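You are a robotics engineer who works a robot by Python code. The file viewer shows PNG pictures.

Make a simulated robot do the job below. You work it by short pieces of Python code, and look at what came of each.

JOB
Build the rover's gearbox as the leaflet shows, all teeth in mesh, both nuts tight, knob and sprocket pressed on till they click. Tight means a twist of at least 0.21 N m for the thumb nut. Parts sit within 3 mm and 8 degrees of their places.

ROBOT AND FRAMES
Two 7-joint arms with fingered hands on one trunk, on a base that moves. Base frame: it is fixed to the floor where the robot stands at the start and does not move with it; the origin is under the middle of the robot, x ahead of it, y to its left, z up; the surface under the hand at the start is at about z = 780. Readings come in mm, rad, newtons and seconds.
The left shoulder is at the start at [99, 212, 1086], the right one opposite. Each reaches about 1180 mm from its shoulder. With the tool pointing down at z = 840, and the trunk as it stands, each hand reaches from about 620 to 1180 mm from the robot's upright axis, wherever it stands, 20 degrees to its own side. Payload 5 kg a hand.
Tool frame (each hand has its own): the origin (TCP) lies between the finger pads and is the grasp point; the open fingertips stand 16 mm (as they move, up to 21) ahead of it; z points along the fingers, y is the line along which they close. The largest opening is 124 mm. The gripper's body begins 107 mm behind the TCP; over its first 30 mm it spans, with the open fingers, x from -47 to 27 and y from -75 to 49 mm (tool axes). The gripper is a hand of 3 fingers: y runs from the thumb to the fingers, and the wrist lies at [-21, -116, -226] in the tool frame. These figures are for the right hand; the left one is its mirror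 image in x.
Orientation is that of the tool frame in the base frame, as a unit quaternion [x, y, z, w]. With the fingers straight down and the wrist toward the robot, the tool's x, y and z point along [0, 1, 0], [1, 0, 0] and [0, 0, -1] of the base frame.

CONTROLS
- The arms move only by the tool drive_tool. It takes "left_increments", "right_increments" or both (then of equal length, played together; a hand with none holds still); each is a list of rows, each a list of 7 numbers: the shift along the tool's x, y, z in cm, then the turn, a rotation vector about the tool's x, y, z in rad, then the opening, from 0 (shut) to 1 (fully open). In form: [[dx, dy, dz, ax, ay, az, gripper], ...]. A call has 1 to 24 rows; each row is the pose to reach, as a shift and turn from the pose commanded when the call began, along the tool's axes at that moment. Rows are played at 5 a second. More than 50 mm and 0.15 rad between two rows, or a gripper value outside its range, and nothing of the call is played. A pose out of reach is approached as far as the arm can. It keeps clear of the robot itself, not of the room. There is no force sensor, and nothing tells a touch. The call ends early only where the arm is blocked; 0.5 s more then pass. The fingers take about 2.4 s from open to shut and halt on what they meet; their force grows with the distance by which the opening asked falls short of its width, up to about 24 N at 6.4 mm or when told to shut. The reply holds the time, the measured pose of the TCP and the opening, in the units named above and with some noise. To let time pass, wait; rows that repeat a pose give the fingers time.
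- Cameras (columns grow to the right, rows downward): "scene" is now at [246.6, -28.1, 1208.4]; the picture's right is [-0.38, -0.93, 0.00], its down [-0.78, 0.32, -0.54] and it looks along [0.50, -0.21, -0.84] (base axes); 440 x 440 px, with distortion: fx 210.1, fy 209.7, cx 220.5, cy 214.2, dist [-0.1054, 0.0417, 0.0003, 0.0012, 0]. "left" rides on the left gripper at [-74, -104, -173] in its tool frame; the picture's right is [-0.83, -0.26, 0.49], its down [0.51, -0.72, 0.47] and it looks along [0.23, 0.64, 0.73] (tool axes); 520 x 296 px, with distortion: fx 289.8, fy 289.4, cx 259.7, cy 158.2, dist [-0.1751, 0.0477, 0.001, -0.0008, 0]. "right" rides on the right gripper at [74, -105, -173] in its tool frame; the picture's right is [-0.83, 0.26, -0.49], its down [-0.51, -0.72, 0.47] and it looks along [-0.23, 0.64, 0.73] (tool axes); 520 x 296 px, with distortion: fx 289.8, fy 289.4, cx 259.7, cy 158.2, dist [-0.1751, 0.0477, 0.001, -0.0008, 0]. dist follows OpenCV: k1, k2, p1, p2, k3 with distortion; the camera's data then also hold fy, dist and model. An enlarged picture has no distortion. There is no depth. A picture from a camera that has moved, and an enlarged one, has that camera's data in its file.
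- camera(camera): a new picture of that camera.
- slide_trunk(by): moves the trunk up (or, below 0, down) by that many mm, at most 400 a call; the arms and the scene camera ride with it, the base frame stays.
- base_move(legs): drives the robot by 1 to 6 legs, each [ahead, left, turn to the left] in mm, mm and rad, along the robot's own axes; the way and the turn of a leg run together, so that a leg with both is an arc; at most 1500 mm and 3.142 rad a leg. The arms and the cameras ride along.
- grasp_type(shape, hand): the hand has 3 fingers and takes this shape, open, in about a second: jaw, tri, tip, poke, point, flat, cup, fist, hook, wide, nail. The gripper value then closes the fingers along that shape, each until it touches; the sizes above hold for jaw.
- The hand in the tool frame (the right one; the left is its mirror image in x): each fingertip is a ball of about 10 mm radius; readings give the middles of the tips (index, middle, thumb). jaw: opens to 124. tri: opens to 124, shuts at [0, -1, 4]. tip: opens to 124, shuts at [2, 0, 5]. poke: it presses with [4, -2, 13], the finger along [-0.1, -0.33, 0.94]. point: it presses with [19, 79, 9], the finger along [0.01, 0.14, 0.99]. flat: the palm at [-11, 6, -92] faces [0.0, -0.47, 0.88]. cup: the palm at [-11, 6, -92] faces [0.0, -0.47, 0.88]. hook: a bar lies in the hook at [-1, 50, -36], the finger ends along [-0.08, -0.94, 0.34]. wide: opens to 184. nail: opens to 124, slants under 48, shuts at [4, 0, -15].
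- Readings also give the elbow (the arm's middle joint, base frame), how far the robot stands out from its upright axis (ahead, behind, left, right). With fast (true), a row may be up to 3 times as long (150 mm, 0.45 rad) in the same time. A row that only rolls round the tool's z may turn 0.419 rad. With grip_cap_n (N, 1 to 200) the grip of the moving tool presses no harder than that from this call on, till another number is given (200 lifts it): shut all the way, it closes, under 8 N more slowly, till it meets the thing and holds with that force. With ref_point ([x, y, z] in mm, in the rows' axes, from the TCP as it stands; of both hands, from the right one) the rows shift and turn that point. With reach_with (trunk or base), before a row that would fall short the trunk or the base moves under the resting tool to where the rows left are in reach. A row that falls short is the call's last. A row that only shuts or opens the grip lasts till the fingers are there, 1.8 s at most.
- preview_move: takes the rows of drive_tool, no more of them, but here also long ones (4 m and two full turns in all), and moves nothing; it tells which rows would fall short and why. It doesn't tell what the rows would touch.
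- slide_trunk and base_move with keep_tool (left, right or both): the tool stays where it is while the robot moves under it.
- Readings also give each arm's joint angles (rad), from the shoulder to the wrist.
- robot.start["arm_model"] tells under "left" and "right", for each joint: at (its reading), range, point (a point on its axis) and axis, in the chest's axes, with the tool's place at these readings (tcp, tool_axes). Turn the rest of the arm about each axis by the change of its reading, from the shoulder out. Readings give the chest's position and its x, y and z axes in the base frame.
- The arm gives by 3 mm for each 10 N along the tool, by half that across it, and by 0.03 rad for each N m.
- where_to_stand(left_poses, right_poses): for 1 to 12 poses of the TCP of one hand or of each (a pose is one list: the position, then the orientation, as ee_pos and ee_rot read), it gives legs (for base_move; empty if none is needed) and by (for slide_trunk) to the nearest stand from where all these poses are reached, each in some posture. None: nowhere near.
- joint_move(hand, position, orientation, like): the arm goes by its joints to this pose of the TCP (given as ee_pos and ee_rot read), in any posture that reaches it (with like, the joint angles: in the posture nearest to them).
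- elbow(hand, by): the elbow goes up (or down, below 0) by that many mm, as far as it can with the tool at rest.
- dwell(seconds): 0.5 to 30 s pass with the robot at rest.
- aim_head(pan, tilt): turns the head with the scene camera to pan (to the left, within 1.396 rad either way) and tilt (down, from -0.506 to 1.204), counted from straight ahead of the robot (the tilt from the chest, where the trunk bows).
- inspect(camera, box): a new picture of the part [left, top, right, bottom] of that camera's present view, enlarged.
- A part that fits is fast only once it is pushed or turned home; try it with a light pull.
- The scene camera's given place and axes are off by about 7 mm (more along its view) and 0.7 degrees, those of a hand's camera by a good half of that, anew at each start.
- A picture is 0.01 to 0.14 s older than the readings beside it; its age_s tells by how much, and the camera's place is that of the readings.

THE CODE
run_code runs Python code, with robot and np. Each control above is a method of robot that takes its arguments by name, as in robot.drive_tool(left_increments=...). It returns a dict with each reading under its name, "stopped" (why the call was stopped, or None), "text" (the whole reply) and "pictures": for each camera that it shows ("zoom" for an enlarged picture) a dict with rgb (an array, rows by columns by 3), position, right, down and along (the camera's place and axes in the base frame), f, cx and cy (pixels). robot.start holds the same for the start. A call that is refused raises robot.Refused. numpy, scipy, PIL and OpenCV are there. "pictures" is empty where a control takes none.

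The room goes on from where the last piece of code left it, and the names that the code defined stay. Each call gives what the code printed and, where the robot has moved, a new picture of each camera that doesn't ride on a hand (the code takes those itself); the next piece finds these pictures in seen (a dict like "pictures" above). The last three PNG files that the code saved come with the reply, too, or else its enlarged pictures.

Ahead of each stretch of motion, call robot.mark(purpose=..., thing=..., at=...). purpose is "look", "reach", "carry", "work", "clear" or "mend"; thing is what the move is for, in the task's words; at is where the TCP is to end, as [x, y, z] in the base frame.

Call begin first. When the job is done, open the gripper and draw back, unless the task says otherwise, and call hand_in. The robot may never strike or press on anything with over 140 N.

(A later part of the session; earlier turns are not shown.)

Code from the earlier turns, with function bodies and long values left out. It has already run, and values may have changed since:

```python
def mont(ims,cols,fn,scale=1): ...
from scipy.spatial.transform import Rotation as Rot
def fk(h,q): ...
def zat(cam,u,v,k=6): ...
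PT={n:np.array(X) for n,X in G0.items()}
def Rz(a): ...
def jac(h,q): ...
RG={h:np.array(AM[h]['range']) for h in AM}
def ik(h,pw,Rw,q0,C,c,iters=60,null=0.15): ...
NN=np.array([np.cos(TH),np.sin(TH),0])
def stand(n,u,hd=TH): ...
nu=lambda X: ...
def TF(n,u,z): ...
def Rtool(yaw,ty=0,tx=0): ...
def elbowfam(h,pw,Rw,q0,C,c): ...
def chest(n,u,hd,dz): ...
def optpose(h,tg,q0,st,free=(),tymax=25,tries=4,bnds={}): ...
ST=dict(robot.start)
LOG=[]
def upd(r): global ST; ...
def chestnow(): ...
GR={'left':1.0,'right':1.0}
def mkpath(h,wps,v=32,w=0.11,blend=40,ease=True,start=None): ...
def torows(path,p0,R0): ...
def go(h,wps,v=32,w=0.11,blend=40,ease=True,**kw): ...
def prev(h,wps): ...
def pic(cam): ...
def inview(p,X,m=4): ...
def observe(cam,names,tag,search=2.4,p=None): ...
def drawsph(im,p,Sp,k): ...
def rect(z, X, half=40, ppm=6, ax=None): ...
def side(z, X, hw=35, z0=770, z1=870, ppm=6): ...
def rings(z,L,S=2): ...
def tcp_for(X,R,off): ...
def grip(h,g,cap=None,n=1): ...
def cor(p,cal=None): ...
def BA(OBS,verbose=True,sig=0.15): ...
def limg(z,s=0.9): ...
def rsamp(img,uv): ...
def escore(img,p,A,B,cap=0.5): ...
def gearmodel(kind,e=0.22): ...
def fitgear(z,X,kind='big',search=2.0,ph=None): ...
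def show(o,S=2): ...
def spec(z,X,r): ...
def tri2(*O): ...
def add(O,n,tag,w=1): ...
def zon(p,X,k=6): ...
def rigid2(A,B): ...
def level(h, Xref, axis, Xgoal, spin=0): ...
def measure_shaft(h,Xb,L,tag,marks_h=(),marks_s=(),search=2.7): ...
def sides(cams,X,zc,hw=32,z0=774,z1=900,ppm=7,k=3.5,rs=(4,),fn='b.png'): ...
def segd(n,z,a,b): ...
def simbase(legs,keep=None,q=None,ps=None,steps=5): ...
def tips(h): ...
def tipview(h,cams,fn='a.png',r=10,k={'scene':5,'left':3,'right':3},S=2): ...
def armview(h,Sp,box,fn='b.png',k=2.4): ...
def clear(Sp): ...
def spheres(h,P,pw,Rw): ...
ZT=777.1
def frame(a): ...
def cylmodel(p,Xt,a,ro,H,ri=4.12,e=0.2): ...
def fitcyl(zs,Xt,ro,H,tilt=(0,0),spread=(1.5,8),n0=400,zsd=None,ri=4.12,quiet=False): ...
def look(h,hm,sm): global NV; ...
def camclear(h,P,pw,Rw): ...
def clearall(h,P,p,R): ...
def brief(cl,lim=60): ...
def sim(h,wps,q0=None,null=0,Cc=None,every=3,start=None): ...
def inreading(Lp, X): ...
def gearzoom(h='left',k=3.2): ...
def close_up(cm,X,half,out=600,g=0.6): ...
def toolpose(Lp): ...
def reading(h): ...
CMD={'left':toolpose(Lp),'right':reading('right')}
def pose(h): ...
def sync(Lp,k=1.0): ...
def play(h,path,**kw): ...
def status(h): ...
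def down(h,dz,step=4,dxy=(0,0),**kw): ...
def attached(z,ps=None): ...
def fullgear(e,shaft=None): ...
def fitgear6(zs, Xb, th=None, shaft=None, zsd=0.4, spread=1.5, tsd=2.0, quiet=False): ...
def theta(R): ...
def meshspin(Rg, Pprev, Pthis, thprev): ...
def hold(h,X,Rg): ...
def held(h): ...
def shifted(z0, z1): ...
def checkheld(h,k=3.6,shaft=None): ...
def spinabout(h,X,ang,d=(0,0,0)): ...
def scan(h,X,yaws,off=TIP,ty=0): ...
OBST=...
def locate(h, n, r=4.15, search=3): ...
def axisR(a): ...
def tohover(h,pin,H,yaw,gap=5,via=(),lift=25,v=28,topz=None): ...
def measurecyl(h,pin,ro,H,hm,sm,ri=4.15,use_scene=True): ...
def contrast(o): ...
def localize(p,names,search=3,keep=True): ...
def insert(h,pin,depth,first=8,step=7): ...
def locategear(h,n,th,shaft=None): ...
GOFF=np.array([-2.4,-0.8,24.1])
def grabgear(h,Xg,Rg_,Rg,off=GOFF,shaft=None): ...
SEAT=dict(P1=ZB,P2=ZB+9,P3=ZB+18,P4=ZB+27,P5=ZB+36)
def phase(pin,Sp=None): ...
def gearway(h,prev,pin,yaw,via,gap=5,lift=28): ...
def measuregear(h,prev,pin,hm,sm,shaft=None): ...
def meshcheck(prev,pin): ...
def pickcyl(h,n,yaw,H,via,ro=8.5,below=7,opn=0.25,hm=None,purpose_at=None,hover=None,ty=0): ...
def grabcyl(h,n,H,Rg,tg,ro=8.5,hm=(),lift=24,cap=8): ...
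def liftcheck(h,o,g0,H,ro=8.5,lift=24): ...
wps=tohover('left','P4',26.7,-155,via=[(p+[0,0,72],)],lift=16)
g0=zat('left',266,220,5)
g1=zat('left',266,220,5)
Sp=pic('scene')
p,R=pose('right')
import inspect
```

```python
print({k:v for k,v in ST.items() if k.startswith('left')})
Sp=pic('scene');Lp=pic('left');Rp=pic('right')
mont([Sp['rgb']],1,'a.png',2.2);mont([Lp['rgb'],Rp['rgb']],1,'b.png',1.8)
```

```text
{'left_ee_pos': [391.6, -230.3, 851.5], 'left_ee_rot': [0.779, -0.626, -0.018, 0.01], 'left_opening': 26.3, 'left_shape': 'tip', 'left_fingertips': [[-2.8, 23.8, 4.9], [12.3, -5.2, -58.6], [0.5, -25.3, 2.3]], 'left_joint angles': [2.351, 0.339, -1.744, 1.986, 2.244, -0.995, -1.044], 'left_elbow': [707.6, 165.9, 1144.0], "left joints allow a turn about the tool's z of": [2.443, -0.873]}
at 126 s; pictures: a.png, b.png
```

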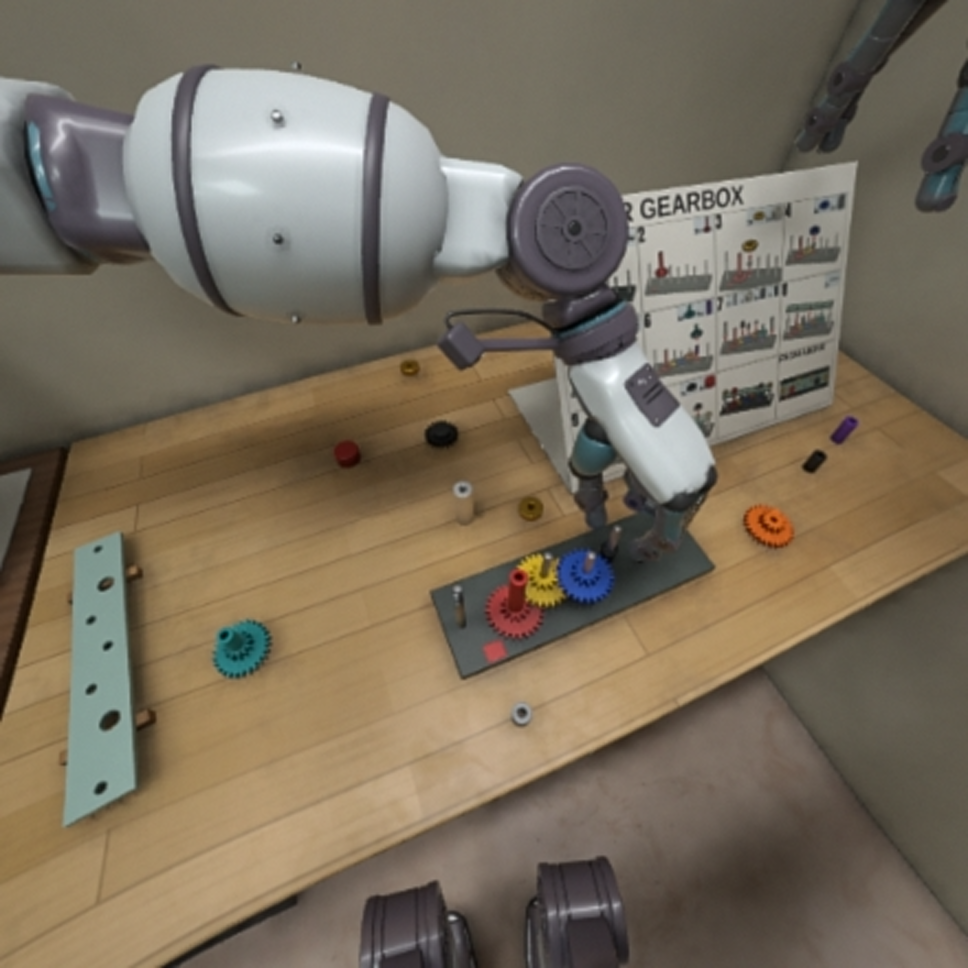

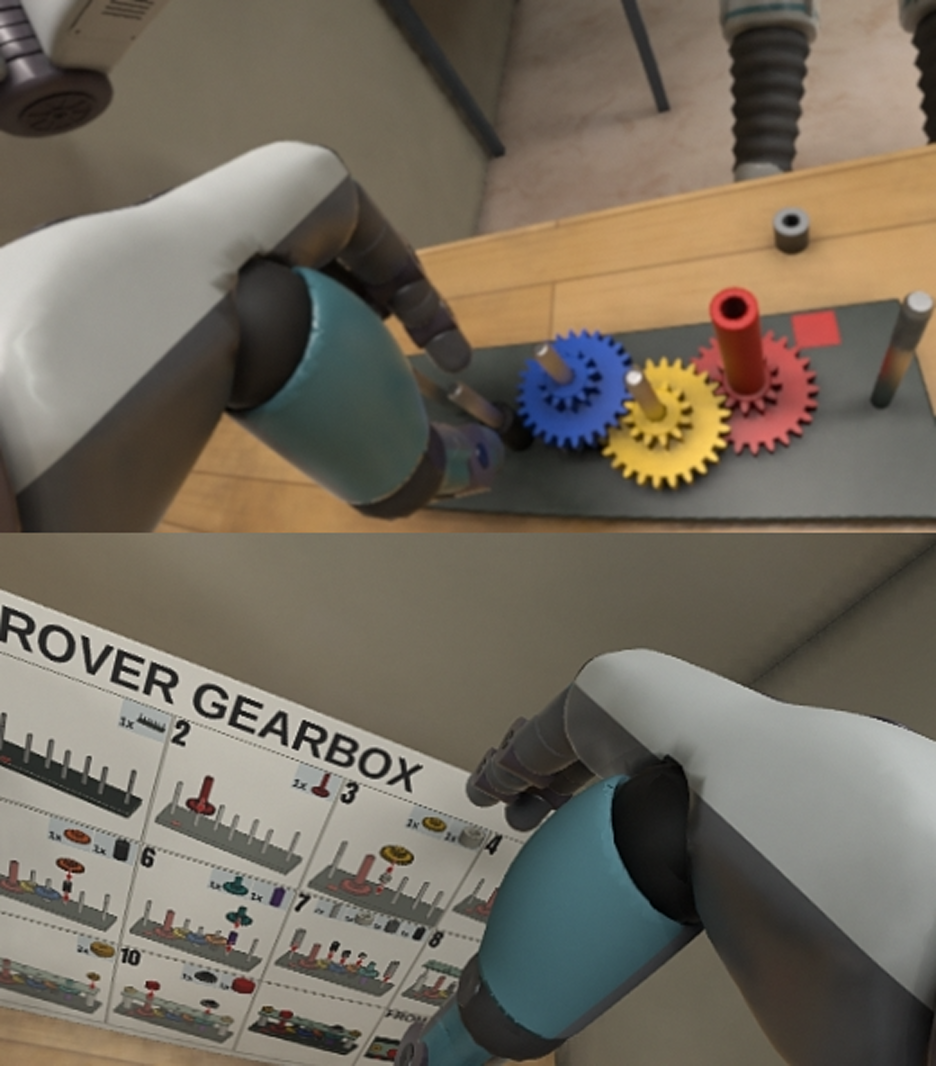

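```python
C,c=chestnow();base=np.r_[ST['robot x, y, heading'][:2],0]
if 'right' not in CMD: CMD['right']=reading('right')
GR.setdefault('right',1.0)
print(GR, CMD['right'][0], reading('right')[0])
LS=[]
for n,yaw in(('orange',-150),('orange',-100),('black2',-110),('purple',-95),('purple',-120)):
    for dz in(0,90):
        Rw=Rtool(yaw);pw=np.r_[PT[n][:2],805+dz];q,e,m,P=ik('left',pw,Rw,ST['left_joint angles'],C,c,iters=60,null=0)
        LS.append(spheres('left',P,pw,Rw))
        if dz==0: print(n,yaw,round(e),round(m,2),'E',nu(P[3]),'W',nu(P[5]),brief(clearall('left',P,pw,Rw)))
LS=np.vstack(LS)
def sdist(A,B): return (np.linalg.norm(A[:,None,:3]-B[None,:,:3],axis=2)-A[:,None,3]-B[None,:,3]).min()
res=[]
p0,R0=reading('right')
for n in(350,450,550):
  for u in(-300,-400,-480):
    for z in(1250,1350,1450):
      for pit in(30,60,90):
        for yaw in(-14,15,45):
          Rw=Rtool(yaw,0,-pit);pw=TF(n,u,z);rv=Rot.from_matrix(Rw@R0.T).as_rotvec();q=np.array(ST['right_joint angles']);mm=9;em=0;sd=999
          for t in np.linspace(0.1,1,10):
            p=p0+(pw-p0)*t;R=Rot.from_rotvec(rv*t).as_matrix()@R0;q,e,m,P=ik('right',p,R,q,C,c,iters=5,null=0);mm=min(mm,m);em=max(em,e)
            if mm<0.03: break
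            Sp_=spheres('right',P,p,R);sd=min(sd,clear(Sp_)['side'].min())
          if mm>=0.03 and em<3: res.append((n,u,z,pit,yaw,round(mm,2),round(sd),round(sdist(Sp_,LS)),round((np.linalg.norm(Sp_[:,:2]-base[:2],axis=1)+Sp_[:,3]).max()),nu(P[3]),q.round(2)))
res.sort(key=lambda r:r[8]);print(len(res))
for r in res[:25]: print(r)
```

```text
{'left': 0.22, 'right': 1.0} [ 451.2 -519.  1094. ] [ 451.2 -519.  1094. ]
orange -150 0 0.32 E [ 619.  124. 1121.] W [ 513. -296. 1031.] {'leaf': (46, 6), 'cam': (54, 0)}
orange -100 0 0.0 E [ 463.   56. 1372.] W [ 443. -225. 1031.] {'cam': (57, 0)}
black2 -110 0 0.15 E [ 569.   57. 1196.] W [ 508. -350. 1031.] {'cam': (57, 0)}
purple -95 5 0.0 E [ 525.   -1. 1196.] W [ 507. -412. 1032.] {'leaf': (51, 22)}
purple -120 0 0.01 E [ 541.   -3. 1115.] W [ 547. -438. 1031.] {'leaf': (43, 20), 'cam': (57, 0)}
78
(350, -400, 1350, 60, -14, np.float64(0.07), 48, 194, 707, array([-261., -442., 1117.]), array([ 2.18,  2.14, -0.62,  2.45, -1.76,  0.65, -2.32]))
(350, -480, 1250, 60, -14, np.float64(0.07), 48, 158, 713, array([-313., -382., 1110.]), array([ 2.17,  2.33, -1.01,  2.44, -1.9 ,  0.27, -2.42]))
(350, -480, 1350, 60, -14, np.float64(0.2), 48, 223, 713, array([-273., -428., 1123.]), array([ 2.15,  2.19, -0.74,  2.3 , -1.62,  0.49, -2.58]))
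(350, -400, 1250, 30, -14, np.float64(0.14), 48, 135, 715, array([-226., -467., 1155.]), array([ 2.01,  2.06, -0.49,  2.38, -1.39,  1.05, -2.56]))
(550, -300, 1350, 90, 15, np.float64(0.12), 49, 40, 721, array([ 159., -513.,  851.]), array([ 1.19,  0.89,  0.27,  2.37, -2.31,  0.52, -2.58]))
(350, -480, 1450, 60, -14, np.float64(0.26), 48, 256, 726, array([-200., -490., 1139.]), array([ 2.06,  1.98, -0.42,  2.13, -1.56,  0.77, -2.63]))
(350, -480, 1450, 90, -14, np.float64(0.16), 48, 254, 728, array([-196., -494., 1034.]), array([ 2.59,  2.  , -1.07,  2.33, -2.59,  0.38, -1.87]))
(350, -400, 1450, 90, -14, np.float64(0.04), 48, 245, 731, array([-196., -496., 1059.]), array([ 2.48,  1.98, -0.89,  2.48, -2.65,  0.56, -1.73]))
(350, -480, 1250, 30, -14, np.float64(0.22), 48, 159, 731, array([-243., -451., 1161.]), array([ 1.98,  2.12, -0.62,  2.24, -1.32,  0.94, -2.78]))
(450, -400, 1350, 60, -14, np.float64(0.11), 48, 137, 735, array([-161., -512., 1154.]), array([ 1.91,  1.91, -0.47,  2.4 , -2.1 ,  0.75, -2.09]))
(350, -300, 1450, 90, 45, np.float64(0.12), 49, 63, 737, array([ 269., -498.,  896.]), array([ 1.54,  0.74,  0.61,  2.23, -1.34,  0.98, -2.88]))
(350, -480, 1350, 30, -14, np.float64(0.22), 47, 239, 740, array([-142., -523., 1152.]), array([ 1.9 ,  1.85, -0.24,  2.05, -1.38,  1.32, -2.73]))
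(450, -400, 1450, 90, 15, np.float64(0.08), 48, 120, 742, array([ 196., -525.,  896.]), array([ 1.4 ,  0.89,  0.54,  2.2 , -1.79,  0.82, -2.93]))
(450, -400, 1250, 30, -14, np.float64(0.2), 47, 87, 750, array([ -94., -544., 1152.]), array([ 1.7 ,  1.76, -0.23,  2.31, -1.66,  1.19, -2.4 ]))
(550, -300, 1250, 60, 15, np.float64(0.14), 49, -9, 750, array([  82., -553.,  922.]), array([ 1.1 ,  1.13,  0.33,  2.37, -1.9 ,  0.84, -2.71]))
(350, -300, 1450, 90, 15, np.float64(0.06), 48, 139, 753, array([ 178., -541.,  924.]), array([ 1.45,  0.95,  0.66,  2.45, -1.87,  1.  , -2.57]))
(450, -300, 1450, 90, 15, np.float64(0.13), 49, 120, 754, array([ 175., -543.,  928.]), array([ 1.43,  0.98,  0.39,  2.38, -2.08,  0.78, -2.54]))
(450, -400, 1350, 60, 15, np.float64(0.05), 48, 147, 756, array([ 118., -555.,  935.]), array([ 1.3 ,  1.07,  0.58,  2.16, -1.55,  1.2 , -2.95]))
(550, -300, 1450, 90, 15, np.float64(0.22), 49, 59, 757, array([ 213., -537.,  940.]), array([ 1.55,  0.94,  0.1 ,  2.26, -2.27,  0.65, -2.52]))
(550, -400, 1450, 90, 15, np.float64(0.15), 48, 101, 758, array([ 153., -551.,  938.]), array([ 1.4 ,  1.05,  0.23,  2.09, -1.89,  0.48, -2.86]))
(350, -300, 1350, 60, 15, np.float64(0.11), 48, 163, 762, array([ 114., -562.,  956.]), array([ 1.38,  1.1 ,  0.74,  2.4 , -1.5 ,  1.36, -2.65]))
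(450, -480, 1250, 60, -14, np.float64(0.12), 48, 87, 764, array([-221., -475., 1128.]), array([ 2.07,  2.06, -0.97,  2.39, -2.4 ,  0.43, -1.98]))
(450, -480, 1350, 60, -14, np.float64(0.25), 48, 170, 764, array([-188., -496., 1154.]), array([ 1.94,  1.98, -0.62,  2.26, -2.01,  0.55, -2.26]))
(550, -300, 1450, 30, 15, np.float64(0.16), 58, 77, 764, array([ 309., -510., 1167.]), array([ 2.36,  0.81, -0.34,  1.77, -1.71,  1.8 , -2.78]))
(550, -400, 1250, 60, -14, np.float64(0.08), 48, 41, 764, array([ -87., -546., 1153.]), array([ 1.6 ,  1.77, -0.49,  2.43, -2.64,  0.76, -1.75]))
at 126 s; pictures: none, as the robot has not moved
```

```python
print(nu(PT['pillar2']),nu(PT['wB']),nu(PT['wA']))
q0=[2.0,0.6,-1.9,1.0,1.0,-1.5,0.0]
Qwa=[l for l in LOG if 'left_joint angles' in l and l['left_ee_pos'][0]>690 and l['left_ee_pos'][1]<-480]
print(Qwa[0]['left_joint angles'],Qwa[-1]['left_joint angles'],Qwa[0]['left_ee_pos'])
q0=Qwa[0]['left_joint angles']
for st in((30,130,-0.468,0),(30,130,-0.8,0),(30,130,-1.0,0),(30,130,-1.2,0),(30,60,-0.8,0),(30,60,-1.0,0),(30,0,-0.8,0)):
    optpose('left',(803,-459,828),q0,st,tymax=6,tries=2)
    optpose('left',(812,-404,777),q0,st,tymax=6,tries=2)
```

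```text
[ 805. -459.  833.] [ 814. -404.  786.] [ 814. -333.  786.]
[1.838, 0.031, -1.058, 1.152, 1.105, -1.15, -0.136] [1.857, 0.023, -1.105, 1.126, 1.079, -1.154, -0.166] [715.4, -505.5, 811.6]
left (803, -459, 828) stand [ 30.   130.    -0.47   0.  ] clr -28 yaw -51 ty -6 E [ 572.   46. 1150.] W [ 765. -341. 1050.] [ 2.38 -0.28 -2.12  0.78  1.99 -0.66  0.41] {'leaf': (-28, 6), 'leaf2': (422, 1), 'wall': (1, 19), 'side': (180, 18), 'low': (183, 9)}
left (812, -404, 777) stand [ 30.   130.    -0.47   0.  ] clr -5 yaw -72 ty -6 E [596. 102. 977.] W [ 819. -280.  999.] [ 1.94 -0.14 -1.22  0.79  1.31 -1.03 -0.16] {'leaf': (-5, 6), 'leaf2': (333, 3), 'wall': (-5, 9), 'side': (227, 18), 'low': (94, 3)}
left (803, -459, 828) stand [ 30.  130.   -0.8   0. ] clr -4 yaw -76 ty -6 E [647.  60. 950.] W [ 818. -336. 1050.] [ 1.87  0.2  -0.94  1.04  1.13 -1.21 -0.06] {'leaf': (-4, 5), 'leaf2': (353, 2), 'wall': (-4, 9), 'side': (172, 18), 'low': (67, 3)}
left (812, -404, 777) stand [ 30.  130.   -0.8   0. ] clr 18 yaw -83 ty 6 E [667. 129. 935.] W [ 796. -289. 1004.] [ 1.83  0.35 -1.1   1.25  1.1  -1.11 -0.14] {'leaf': (18, 6), 'leaf2': (286, 3), 'wall': (18, 9), 'side': (225, 18), 'low': (52, 3)}
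left (803, -459, 828) stand [ 30. 130.  -1.   0.] clr 8 yaw -70 ty -6 E [673.  66. 915.] W [ 806. -335. 1050.] [ 1.74  0.47 -0.8   1.28  1.02 -1.27  0.13] {'leaf': (8, 6), 'leaf2': (343, 2), 'wall': (8, 9), 'side': (173, 18), 'low': (32, 3)}
left (812, -404, 777) stand [ 30. 130.  -1.   0.] clr 21 yaw -82 ty 6 E [696. 136. 929.] W [ 793. -290. 1004.] [ 1.75  0.64 -1.02  1.43  1.08 -1.13 -0.02] {'leaf': (29, 6), 'leaf2': (275, 3), 'wall': (21, 22), 'side': (224, 18), 'low': (46, 3)}
left (803, -459, 828) stand [ 30.  130.   -1.2   0. ] clr 14 yaw -72 ty -3 E [690.  62. 897.] W [ 800. -338. 1052.] [ 1.6   0.71 -0.63  1.44  0.99 -1.32  0.14] {'leaf': (14, 6), 'leaf2': (348, 3), 'wall': (14, 9), 'side': (172, 18), 'low': (14, 3)}
left (812, -404, 777) stand [ 30.  130.   -1.2   0. ] clr 21 yaw -82 ty 6 E [714. 140. 931.] W [ 793. -290. 1004.] [ 1.61  0.91 -0.88  1.56  1.09 -1.12  0.03] {'leaf': (35, 7), 'leaf2': (270, 3), 'wall': (21, 22), 'side': (224, 18), 'low': (48, 3)}
left (803, -459, 828) stand [30.  60.  -0.8  0. ] clr 5 yaw -72 ty -6 E [657.  56. 910.] W [ 809. -335. 1050.] [ 1.76  0.32 -0.85  1.29  1.05 -1.29  0.05] {'leaf': (5, 6), 'leaf2': (357, 3), 'wall': (5, 9), 'side': (172, 18), 'low': (27, 3)}
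left (812, -404, 777) stand [30.  60.  -0.8  0. ] clr 21 yaw -82 ty 6 E [671. 125. 908.] W [ 793. -290. 1004.] [ 1.74  0.48 -1.01  1.44  1.06 -1.17 -0.09] {'leaf': (23, 6), 'leaf2': (287, 3), 'wall': (21, 22), 'side': (224, 18), 'low': (25, 3)}
left (803, -459, 828) stand [30. 60. -1.  0.] clr 13 yaw -71 ty -4 E [682.  60. 896.] W [ 801. -337. 1051.] [ 1.66  0.59 -0.74  1.47  1.02 -1.32  0.14] {'leaf': (13, 6), 'leaf2': (350, 3), 'wall': (13, 9), 'side': (172, 18), 'low': (13, 3)}
left (812, -404, 777) stand [30. 60. -1.  0.] clr 21 yaw -82 ty 6 E [697. 134. 915.] W [ 793. -290. 1004.] [ 1.66  0.76 -0.93  1.58  1.08 -1.16 -0.02] {'leaf': (32, 6), 'leaf2': (277, 3), 'wall': (21, 22), 'side': (224, 18), 'low': (32, 3)}
left (803, -459, 828) stand [30.   0.  -0.8  0. ] clr 9 yaw -70 ty -6 E [662.  53. 892.] W [ 805. -335. 1050.] [ 1.69  0.43 -0.81  1.45  1.05 -1.33  0.11] {'leaf': (9, 6), 'leaf2': (359, 3), 'wall': (9, 9), 'side': (173, 18), 'low': (9, 3)}
left (812, -404, 777) stand [30.   0.  -0.8  0. ] clr 21 yaw -82 ty 6 E [673. 125. 905.] W [ 793. -290. 1004.] [ 1.7   0.6  -0.99  1.56  1.09 -1.18 -0.09] {'leaf': (24, 6), 'leaf2': (287, 3), 'wall': (21, 22), 'side': (224, 18), 'low': (22, 3)}
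at 126 s; pictures: none, as the robot has not moved
```

```python
wr=[(TF(520,-410,1200),Rtool(-14,0,-22)),(TF(360,-430,1380),Rtool(-14,0,-55))]
qr=sim('right',wr)
Sp=pic('scene')
# phases
for pin in('P3',): X1,i=phase(pin,Sp)
Xo,Ro,io=fitgear6([zon(Sp,PT['orange']-[0,0,8])],np.r_[PT['orange'][:2],ZT],spread=2.5,tsd=0.3,zsd=0.2)
mont(i+io,2,'a.png')
tho=np.degrees(theta(Ro));print('yaws',[round(tho+12.8+1.6+k*360/26,1) for k in range(-26,10) if -200<tho+14.4+k*360/26<-90])
scan('left',np.r_[PT['orange'][:2],ZT],range(-110,-200,-15),off=GOFF)
scan('left',np.r_[PT['P4'][:2],SEAT['P4']+11],range(-150,-220,-10),off=GOFF)
```

```text
0 [ 551. -407. 1107.] err 0 marg 0.22 [ 1.76  1.2  -0.41  2.11 -1.84  1.78 -2.48] E [ 145. -572. 1030.] {'side': (55, 3), 'cam': (57, 0)}
3 [ 521. -410. 1193.] err 0 marg 0.30 [ 1.72  1.33 -0.24  2.21 -1.86  1.59 -2.47] E [  83. -579. 1055.] {'side': (48, 3), 'cam': (57, 0)}
6 [ 464. -417. 1263.] err 0 marg 0.23 [ 1.68  1.79 -0.25  2.28 -1.7   1.1  -2.41] E [-102. -540. 1159.] {'cam': (57, 0)}
9 [ 404. -425. 1331.] err 0 marg 0.21 [ 1.95  1.97 -0.43  2.31 -1.64  0.89 -2.45] E [-188. -495. 1156.] {'cam': (57, 0)}
12 [ 360. -430. 1380.] err 0 marg 0.21 [ 2.09  2.04 -0.49  2.3  -1.61  0.78 -2.48] E [-223. -473. 1136.] {'cam': (57, 0)}
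min {'leaf': 109, 'leaf2': 867, 'wall': 252, 'side': 48, 'low': 279, 'cam': 57} margin 0.21 err 0.0
bottom [ 386.51 -190.03  809.58] tilt [-0.37  0.73] theta -63.25 score 0.715
bottom [ 317.33 -416.26  777.15] tilt [-0.06  0.19] theta 103.58 score 0.662
yaws [np.float64(-186.6), np.float64(-172.8), np.float64(-158.9), np.float64(-145.1), np.float64(-131.2), np.float64(-117.4), np.float64(-103.6)]
-110 err 0 marg 0.26 {} {}
-125 err 0 marg 0.34 {} {}
-140 err 0 marg 0.34 {} {}
-155 err 0 marg 0.30 {'leaf': (40, 6)} {}
-170 err 0 marg 0.25 {'leaf': (36, 6), 'cam': (30, 0)} {}
-185 err 0 marg 0.18 {'leaf': (43, 6), 'cam': (15, 0)} {}
-150 err 0 marg 0.49 {} {'P5': 16}
-160 err 0 marg 0.54 {'cam': (45, 0)} {'P5': 20}
-170 err 0 marg 0.58 {'cam': (31, 0)} {'P5': 25}
-180 err 0 marg 0.58 {'cam': (20, 0)} {}
-190 err 0 marg 0.57 {'cam': (12, 0)} {}
-200 err 0 marg 0.52 {'cam': (8, 0)} {'P3': 25}
-210 err 0 marg 0.42 {'cam': (9, 0)} {'P3': 20}
at 126 s; pictures: a.png
```

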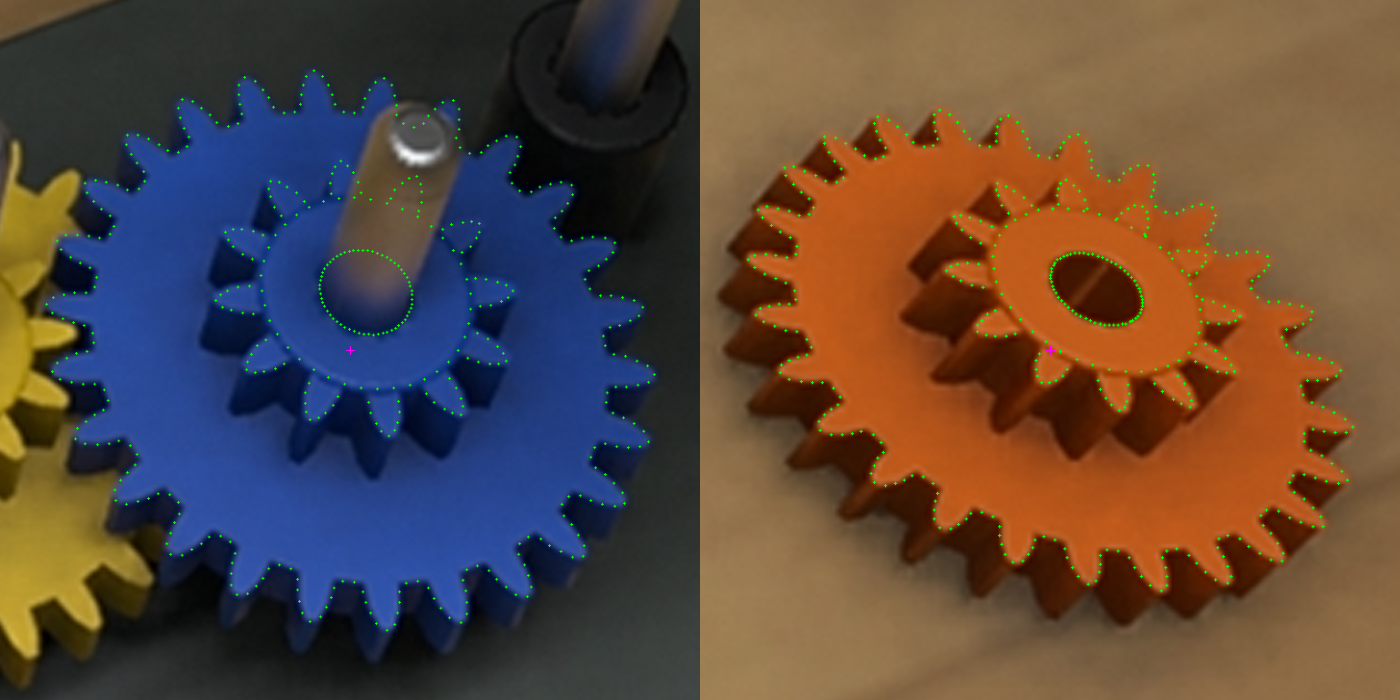

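```python
def play2(pl,pr,**kw):
    N=max(len(pl),len(pr));pl=pl+[pl[-1]]*(N-len(pl));pr=pr+[pr[-1]]*(N-len(pr))
    for i in range(0,N,24):
        a,b=pl[i:i+24],pr[i:i+24]
        r=upd(robot.drive_tool(left_increments=torows(a,*CMD['left']),right_increments=torows(b,*CMD['right']),**kw))
        for h,ch in(('left',a),('right',b)): GR[h]=ch[-1][2];CMD[h]=(ch[-1][0].copy(),ch[-1][1].copy())
        if r['stopped']:
            print(r['text']);CMD['left']=reading('left');CMD['right']=reading('right');break
    return r
h='left';PT['orange'][:2]=Xo[:2];OBST.pop('black1',None)
Rg=Rtool(-145.1);tg=tcp_for(Xo,Rg,GOFF);tg[2]=ZT+24.1
p,R=pose(h)
wl=[(p+[0,0,62],R,0.22),(np.r_[(p[:2]*0.45+tg[:2]*0.55),912],Rtool(-149),0.29),(tg+[0,0,62],Rg),(tg+[0,0,26],Rg)]
sim(h,wl)
pl=mkpath(h,wl,v=26,blend=30);pr=mkpath('right',wr,v=36,w=0.1);print(len(pl),len(pr),[x[0].round() for x in pl])
robot.mark(purpose='reach',thing='orange gear',at=[float(x) for x in tg])
play2(pl,pr);status('left');status('right')
Lp,Sp=look(h,['redA','PR','PL'],[]);sync(Lp)
mont([Lp['rgb']],1,'b.png',2)
Xg,Rg_=locategear(h,'orange',theta(Ro))
```

```text
0 [ 434. -138.  866.] err 0 marg 0.53 [ 2.36  0.34 -1.73  1.98  2.27 -1.01 -1.04] E [ 653.  320. 1149.] {'cam': (47, 0)}
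3 [ 426. -191.  913.] err 0 marg 0.54 [ 2.43  0.24 -1.68  1.9   2.3  -1.01 -0.96] E [ 646.  273. 1184.] {'cam': (49, 0)}
6 [ 412. -280.  895.] err 0 marg 0.46 [ 2.43  0.06 -1.71  1.75  2.26 -0.93 -0.87] E [ 631.  189. 1186.] {'cam': (54, 0)}
9 [ 402. -338.  839.] err 0 marg 0.34 [ 2.38 -0.06 -1.77  1.63  2.22 -0.86 -0.86] E [ 617.  131. 1155.] {'cam': (57, 0)}
10 [ 402. -338.  827.] err 0 marg 0.33 [ 2.36 -0.07 -1.79  1.63  2.21 -0.85 -0.86] E [ 618.  129. 1149.] {'cam': (57, 0)}
min {'leaf': 62, 'leaf2': 170, 'wall': 145, 'side': 301, 'low': 186, 'cam': 46} margin 0.33 err 0.0
14 13 [array([ 393., -231.,  863.]), array([ 393., -231.,  887.]), array([ 392., -234.,  910.]), array([ 383., -256.,  913.]), array([ 374., -278.,  913.]), array([ 365., -300.,  913.]), array([ 356., -323.,  912.]), array([ 347., -344.,  906.]), array([ 340., -364.,  895.]), array([ 332., -383.,  884.]), array([ 324., -403.,  872.]), array([ 318., -418.,  856.]), array([ 317., -419.,  836.]), array([ 317., -419.,  827.])]
left cmd [ 317.5 -418.8  827.2] read-cmd [0.9 1.3 0. ] nu [ 402.4 -338. ] yaw -145.1 tilt [0. 0.] open 36.9 q [ 2.264 -0.052 -1.691  1.625  2.065 -0.944 -0.784] E [ 624.  135. 1105.] {'leaf': (51, 6), 'cam': (55, 0)} t 129.1
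right cmd [ 255.8 -499.1 1380. ] read-cmd [-0.2 -0.6 -0.3] nu [ 360. -430.] yaw -14.0 tilt [ 0.   46.93] open 123.8 q [ 2.126  2.016 -0.51   2.3   -1.614  0.817 -2.489] E [-215. -480. 1128.] {'cam': (58, 0)} t 129.1
l34 delta [-0.53 -0.29  0.43  0.26 -0.42  0.02] {'PR': 0.04} dropped []
sync [ 0.18 -0.41 -0.02] [ 0.01 -0.08  0.04]
bottom [ 317.29 -416.66  777.11] tilt [0.54 0.47] theta 103.72 score 0.611
d [-0.03 -0.4   0.01]
at 129 s; pictures: scene, c.png, b.png, a.png
```

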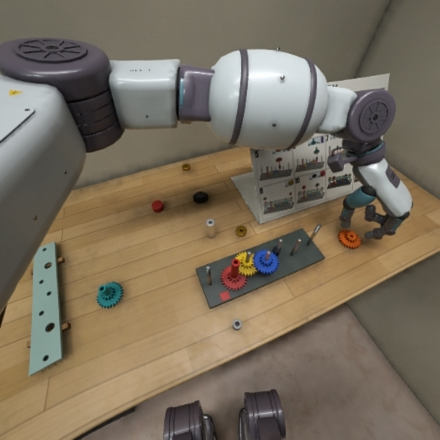

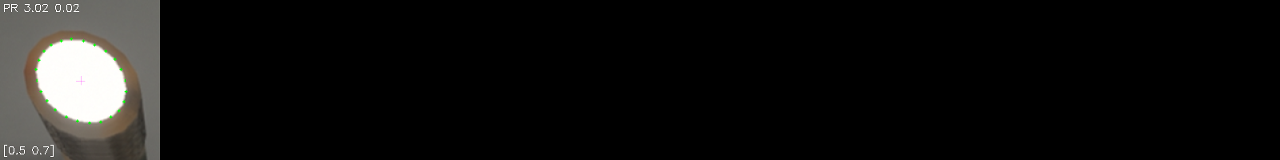

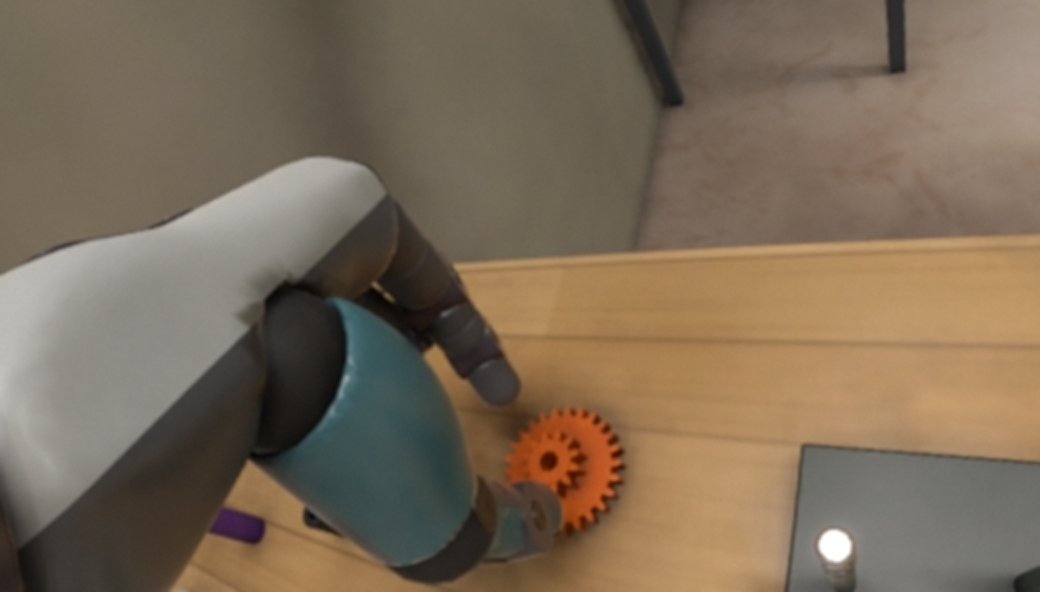

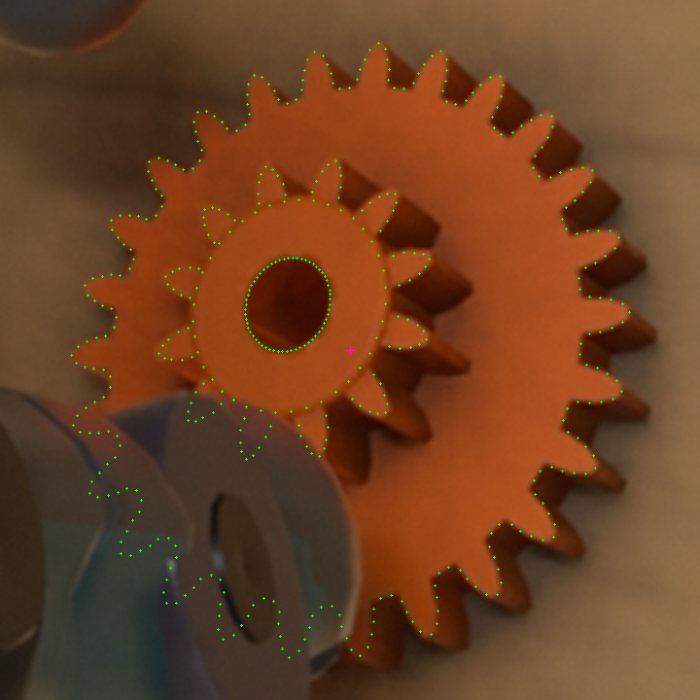

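```python
Rg=Rtool(np.degrees(theta(Rg_))+14.4-19*360/26)
print(np.degrees(theta(Rg_))+14.4-19*360/26)
grabgear(h,Xg,Rg_,Rg)
```

```text
-144.95630692830798
left cmd [ 317.5 -419.2  801.2] read-cmd [-1.  -1.4  0.2] nu [ 402.4 -338.4] yaw -145.0 tilt [0. 0.] open 36.9 q [ 2.133 -0.047 -1.618  1.618  1.916 -1.023 -0.744] E [ 625.  136. 1048.] {'leaf': (33, 6), 'cam': (53, 0)} t 130.5
left open 31.7 [[-1.2, 25.1, 5.0], [11.6, -4.0, -62.9], [0.0, -25.2, 2.6]] [316.8, -420.6, 801.5] t 131.7
read-cmd [-0.7 -1.4  0.3]
cmd [ 317.5 -419.2  808.2] read-cmd [-0.9 -0.3  0.7] open 31.8
bottom [ 316.82 -415.74  784.1 ] tilt [-0.03  0.8 ] theta 103.69 score 0.589
slip [-0.48  0.91 -0.01]
at 133 s; pictures: scene, a.png, b.png
```

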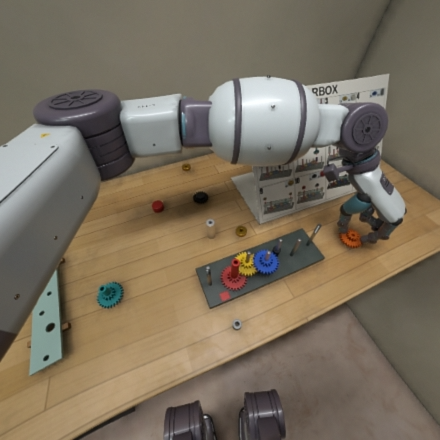

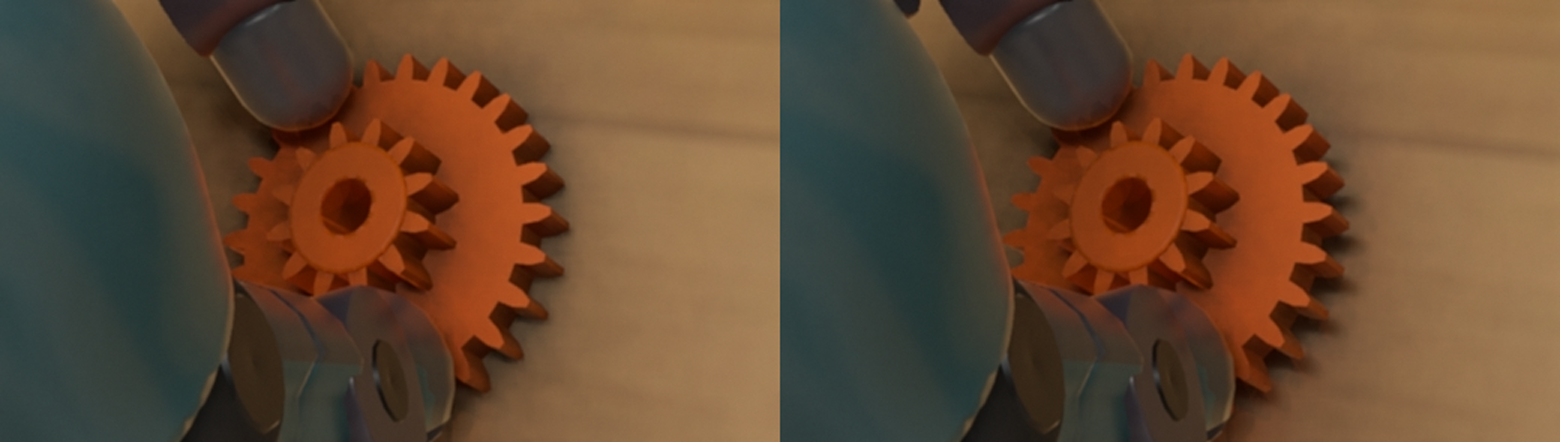

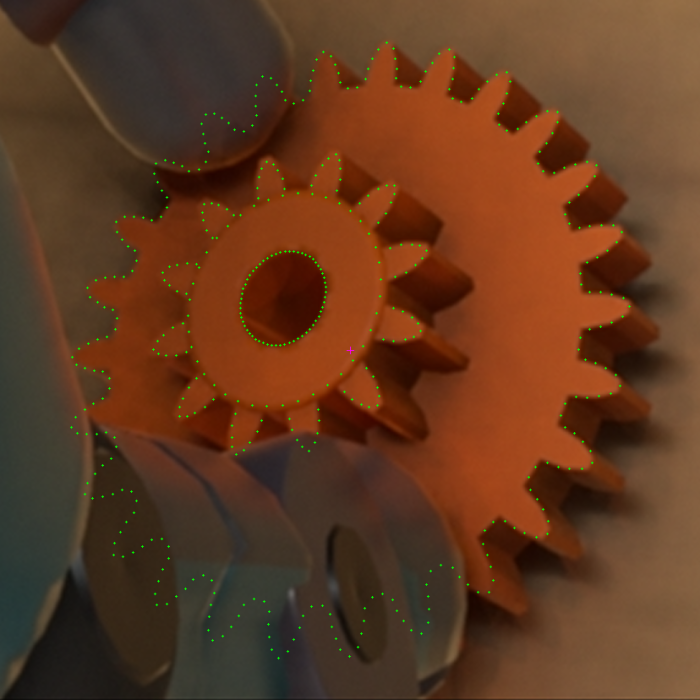

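```python
for l in LOG[-45:]:
    print(l.get('time_s'),l.get('left_ee_pos'),l.get('left_opening'),l.get('left_shape'),l.get('left_fingertips'))
p,R=pose(h)
wg=gearway(h,'P3','P4',-186,[(p+[0,0,60],0.1),(np.r_[p[:2]*0.8+PT['P4'][:2]*0.2,915],0.3)])
sim(h,wg)
```

```text
56.5 [601.3, -55.6, 864.5] 116.6 tip [[0.6, 69.9, 3.5], [13.3, -4.7, -57.2], [0.2, -71.8, 2.0]]
59.0 [598.9, -56.6, 817.4] 42.3 tip [[-0.5, 29.1, 4.4], [13.3, -4.7, -57.2], [0.4, -32.4, 2.9]]
61.4 [599.1, -56.7, 817.3] 38.6 tip [[-0.5, 29.1, 4.4], [13.3, -4.7, -57.2], [-0.3, -29.6, 3.5]]
62.9 [601.6, -57.0, 801.6] 33.2 tip [[-1.9, 24.8, 5.0], [12.9, -5.2, -57.0], [-0.2, -26.8, 2.4]]
63.4 [601.4, -57.0, 801.4] 32.7 tip [[-1.9, 24.8, 5.0], [12.9, -5.2, -57.0], [-0.5, -26.3, 3.6]]
64.1 [601.4, -57.2, 801.5] 30.1 tip [[-1.9, 24.8, 5.0], [12.7, -3.8, -58.4], [0.1, -24.8, 3.8]]
65.3 [602.3, -56.5, 823.4] 25.6 tip [[-1.5, 19.6, 3.9], [11.9, -4.2, -69.1], [-1.9, -18.8, 3.0]]
68.2 [604.3, -33.8, 804.8] 32.9 tip [[-0.6, 27.6, 5.1], [11.8, -4.1, -56.9], [0.1, -28.7, 3.9]]
68.8 [602.9, -36.4, 802.5] 32.9 tip [[-0.6, 27.6, 5.1], [11.8, -4.1, -56.9], [0.1, -28.7, 3.9]]
69.8 [602.7, -36.5, 802.8] 26.7 tip [[-1.6, 25.3, 4.5], [11.6, -4.0, -61.5], [-0.3, -24.9, 3.6]]
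70.3 [602.7, -36.5, 802.7] 27.5 tip [[-1.6, 25.3, 4.5], [11.6, -4.1, -65.7], [-0.3, -24.9, 3.6]]
71.1 [604.6, -35.8, 808.9] 27.6 tip [[-1.6, 25.3, 4.5], [11.6, -4.1, -71.1], [-0.3, -24.9, 3.6]]
72.4 [603.5, -35.7, 826.4] 27.6 tip [[-1.6, 25.3, 4.5], [11.6, -4.1, -71.1], [-0.3, -24.9, 3.6]]
75.7 [407.9, -160.8, 884.5] 27.6 tip [[-1.6, 25.3, 4.5], [11.6, -4.1, -71.1], [1.3, -26.1, 3.6]]
77.4 [406.7, -160.4, 871.0] 28.1 tip [[-2.9, 23.5, 4.8], [11.6, -4.1, -71.1], [0.8, -25.0, 4.4]]
79.1 [407.8, -160.8, 837.1] 27.8 tip [[-2.9, 23.5, 4.8], [11.6, -4.1, -71.1], [1.5, -25.6, 4.0]]
80.5 [406.8, -160.8, 825.4] 27.8 tip [[-2.9, 23.5, 4.8], [11.6, -4.1, -71.1], [1.5, -25.6, 4.0]]
81.7 [406.9, -160.7, 825.3] 37.7 tip [[-0.3, 28.6, 4.9], [12.9, -5.2, -57.0], [0.2, -29.9, 3.2]]
83.1 [407.4, -161.7, 887.1] 37.2 tip [[-1.2, 26.6, 4.5], [12.9, -5.2, -57.0], [0.2, -29.9, 3.2]]
85.6 [560.4, -219.4, 817.3] 31.4 tip [[-1.3, 25.1, 5.2], [12.4, -4.2, -57.0], [0.0, -27.1, 3.5]]
86.8 [559.6, -218.3, 797.7] 31.6 tip [[-1.3, 25.1, 5.2], [12.4, -4.2, -57.0], [0.0, -27.1, 3.5]]
88.8 [559.7, -218.1, 797.7] 11.7 tip [[-1.5, 15.7, 5.7], [12.0, -5.1, -66.0], [0.3, -14.4, 3.4]]
89.9 [558.6, -218.7, 821.3] 11.7 tip [[-1.5, 15.7, 5.7], [13.3, -3.9, -69.7], [0.3, -14.4, 3.4]]
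92.7 [387.9, -192.5, 881.1] 11.7 tip [[-1.5, 15.7, 5.7], [13.3, -3.9, -69.7], [0.3, -14.4, 3.4]]
94.9 [388.9, -192.1, 847.3] 11.7 tip [[-1.5, 15.7, 5.7], [13.3, -3.9, -69.7], [-0.7, -14.0, 3.0]]
96.4 [388.9, -192.1, 847.5] 26.8 tip [[-1.6, 22.6, 4.7], [12.2, -4.7, -58.6], [0.0, -23.8, 4.3]]
100.7 [807.4, 13.1, 819.9] 34.5 tip [[-1.2, 26.8, 5.0], [13.0, -3.9, -57.1], [0.2, -28.1, 4.0]]
101.9 [806.7, 11.2, 801.7] 34.5 tip [[-1.2, 26.8, 5.0], [13.0, -3.9, -57.1], [0.2, -28.1, 4.0]]
103.1 [806.6, 11.3, 801.9] 27.5 tip [[-2.1, 22.7, 5.6], [11.6, -3.7, -61.5], [-0.3, -27.5, 3.6]]
103.9 [807.6, 11.2, 808.7] 27.4 tip [[-2.1, 22.7, 5.6], [12.1, -3.7, -70.4], [-0.3, -27.5, 3.6]]
108.5 [383.3, -194.8, 885.6] 27.4 tip [[-2.1, 22.7, 5.6], [12.1, -3.7, -70.4], [-0.3, -27.5, 3.6]]
110.7 [384.7, -193.4, 846.2] 27.0 tip [[-1.2, 22.1, 4.9], [12.1, -3.7, -70.4], [-0.3, -27.5, 3.6]]
111.8 [383.8, -193.3, 835.0] 27.0 tip [[-2.4, 22.8, 4.6], [12.1, -3.7, -70.4], [-0.3, -27.5, 3.6]]
113.0 [383.8, -193.3, 835.4] 36.9 tip [[-1.6, 28.7, 5.0], [12.3, -4.9, -57.2], [-0.6, -28.5, 3.5]]
115.3 [301.2, -217.3, 825.3] 31.7 tip [[-1.9, 24.9, 5.0], [12.3, -4.9, -57.2], [0.7, -24.6, 3.2]]
116.8 [303.3, -219.3, 801.3] 31.0 tip [[-1.2, 25.7, 4.3], [12.3, -4.9, -57.2], [-0.2, -25.9, 3.5]]
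118.8 [303.3, -219.4, 801.3] 10.5 tip [[-2.9, 12.6, 4.6], [12.3, -5.3, -68.4], [0.0, -16.8, 3.2]]
119.9 [301.7, -219.6, 825.5] 10.5 tip [[-2.9, 12.6, 4.6], [13.0, -3.2, -71.0], [0.0, -16.8, 3.2]]
122.1 [393.8, -231.0, 885.3] 10.5 tip [[-2.9, 12.6, 4.6], [13.0, -3.2, -71.0], [0.0, -16.8, 3.2]]
124.2 [391.5, -230.2, 851.7] 10.4 tip [[-2.9, 12.6, 4.6], [13.0, -3.2, -71.0], [0.0, -16.8, 3.2]]
125.6 [391.6, -230.3, 851.5] 26.3 tip [[-2.8, 23.8, 4.9], [12.3, -5.2, -58.6], [0.5, -25.3, 2.3]]
129.1 [318.4, -417.5, 827.2] 36.9 tip [[-1.6, 27.5, 5.8], [12.3, -3.8, -57.8], [-0.2, -28.2, 3.3]]
130.5 [316.5, -420.6, 801.4] 36.9 tip [[-1.6, 27.5, 5.8], [12.3, -3.8, -57.8], [-0.2, -28.2, 3.3]]
131.7 [316.8, -420.6, 801.5] 31.7 tip [[-1.2, 25.1, 5.0], [11.6, -4.0, -62.9], [0.0, -25.2, 2.6]]
132.5 [316.6, -419.5, 808.9] 31.8 tip [[-1.2, 25.1, 5.0], [11.7, -3.7, -69.3], [0.0, -25.2, 2.6]]
yaw -192.1
0 [ 402. -338.  821.] err 0 marg 0.35 [ 2.15 -0.05 -1.59  1.62  1.94 -1.05 -0.75] E [ 625.  136. 1056.] {'leaf': (39, 6), 'cam': (52, 0)}
3 [ 407. -312.  899.] err 0 marg 0.37 [ 2.21 -0.03 -1.49  1.62  2.07 -1.22 -0.89] E [ 629.  143. 1088.] {'cam': (35, 0)}
6 [ 418. -234.  914.] err 0 marg 0.46 [ 2.19  0.06 -1.44  1.71  2.16 -1.42 -1.12] E [ 642.  185. 1083.] {'cam': (7, 0)}
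9 [ 430. -152.  913.] err 0 marg 0.41 [ 2.17  0.15 -1.42  1.82  2.21 -1.59 -1.33] E [ 652.  229. 1074.] {'cam': (-14, 0)}
11 [ 432. -139.  886.] err 0 marg 0.40 [ 2.14  0.17 -1.45  1.84  2.18 -1.6  -1.39] E [ 652.  238. 1058.] {'cam': (-13, 0)}
min {'leaf': 39, 'leaf2': 206, 'wall': 145, 'side': 301, 'low': 159, 'cam': -14} margin 0.35 err 0.0
at 133 s; pictures: none, as the robot has not moved
```

```python
wg=gearway(h,'P3','P4',-180,[(p+[0,0,60],0.1),(np.r_[p[:2]*0.8+PT['P4'][:2]*0.2,915],0.3)])
robot.mark(purpose='carry',thing='orange gear',at=[float(x) for x in tcp_for(np.r_[PT['P4'][:2],SEAT['P4']],wg[-2][1],GOFF)])
upd(robot.elbow(hand='left',by=110));status(h)
go(h,wg,v=26,w=0.1)
OBST.pop('orange',None)
Lp,Sp=measuregear(h,'P3','P4',['redA','PL','grey2'],['redA','PL','grey2','pillar','teal'])
mont([Lp['rgb']],1,'b.png',2)
```

```text
yaw -178.3
left cmd [ 317.5 -419.2  808.2] read-cmd [0.3 0.9 0.3] nu [ 402.4 -338.4] yaw -145.0 tilt [0. 0.] open 31.8 q [ 2.365 -0.08  -1.838  1.62   2.234 -0.808 -0.894] E [ 616.  123. 1154.] {'leaf': (58, 6), 'cam': (59, 0)} t 133.9
left cmd [ 391.5 -231.9  885.5] read-cmd [ 0.3  0.7 -1.3] nu [ 433.1 -139.4] yaw 181.7 tilt [-0.75 -0.27] open 31.8 q [ 2.253  0.239 -1.555  1.888  2.239 -1.379 -1.264] E [ 656.  270. 1103.] {'cam': (8, 0)} t 137.1
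l35 delta [ 0.57  0.11 -0.35 -0.12  0.47  1.08] {'redA': 0.22, 'PL': 0.26, 'grey2': 0.04} dropped []
s35 delta [ 0.01 -0.03  0.08  0.03  0.    0.02] {'redA': 0.07, 'PL': 0.09, 'grey2': 0.09, 'pillar': 0.09, 'teal': 0.04} dropped []
sync [-1.1   1.01 -1.04] [0.13 0.12 0.01]
bottom [ 392.37 -227.09  861.24] tilt [-0.19  0.29] theta 70.23 score 0.589
moved in hand [0.53 0.24 0.78] off pin [-0.62  1.3   4.74] phase err 0.11
at 137 s; pictures: scene, c.png, a.png, b.png
```

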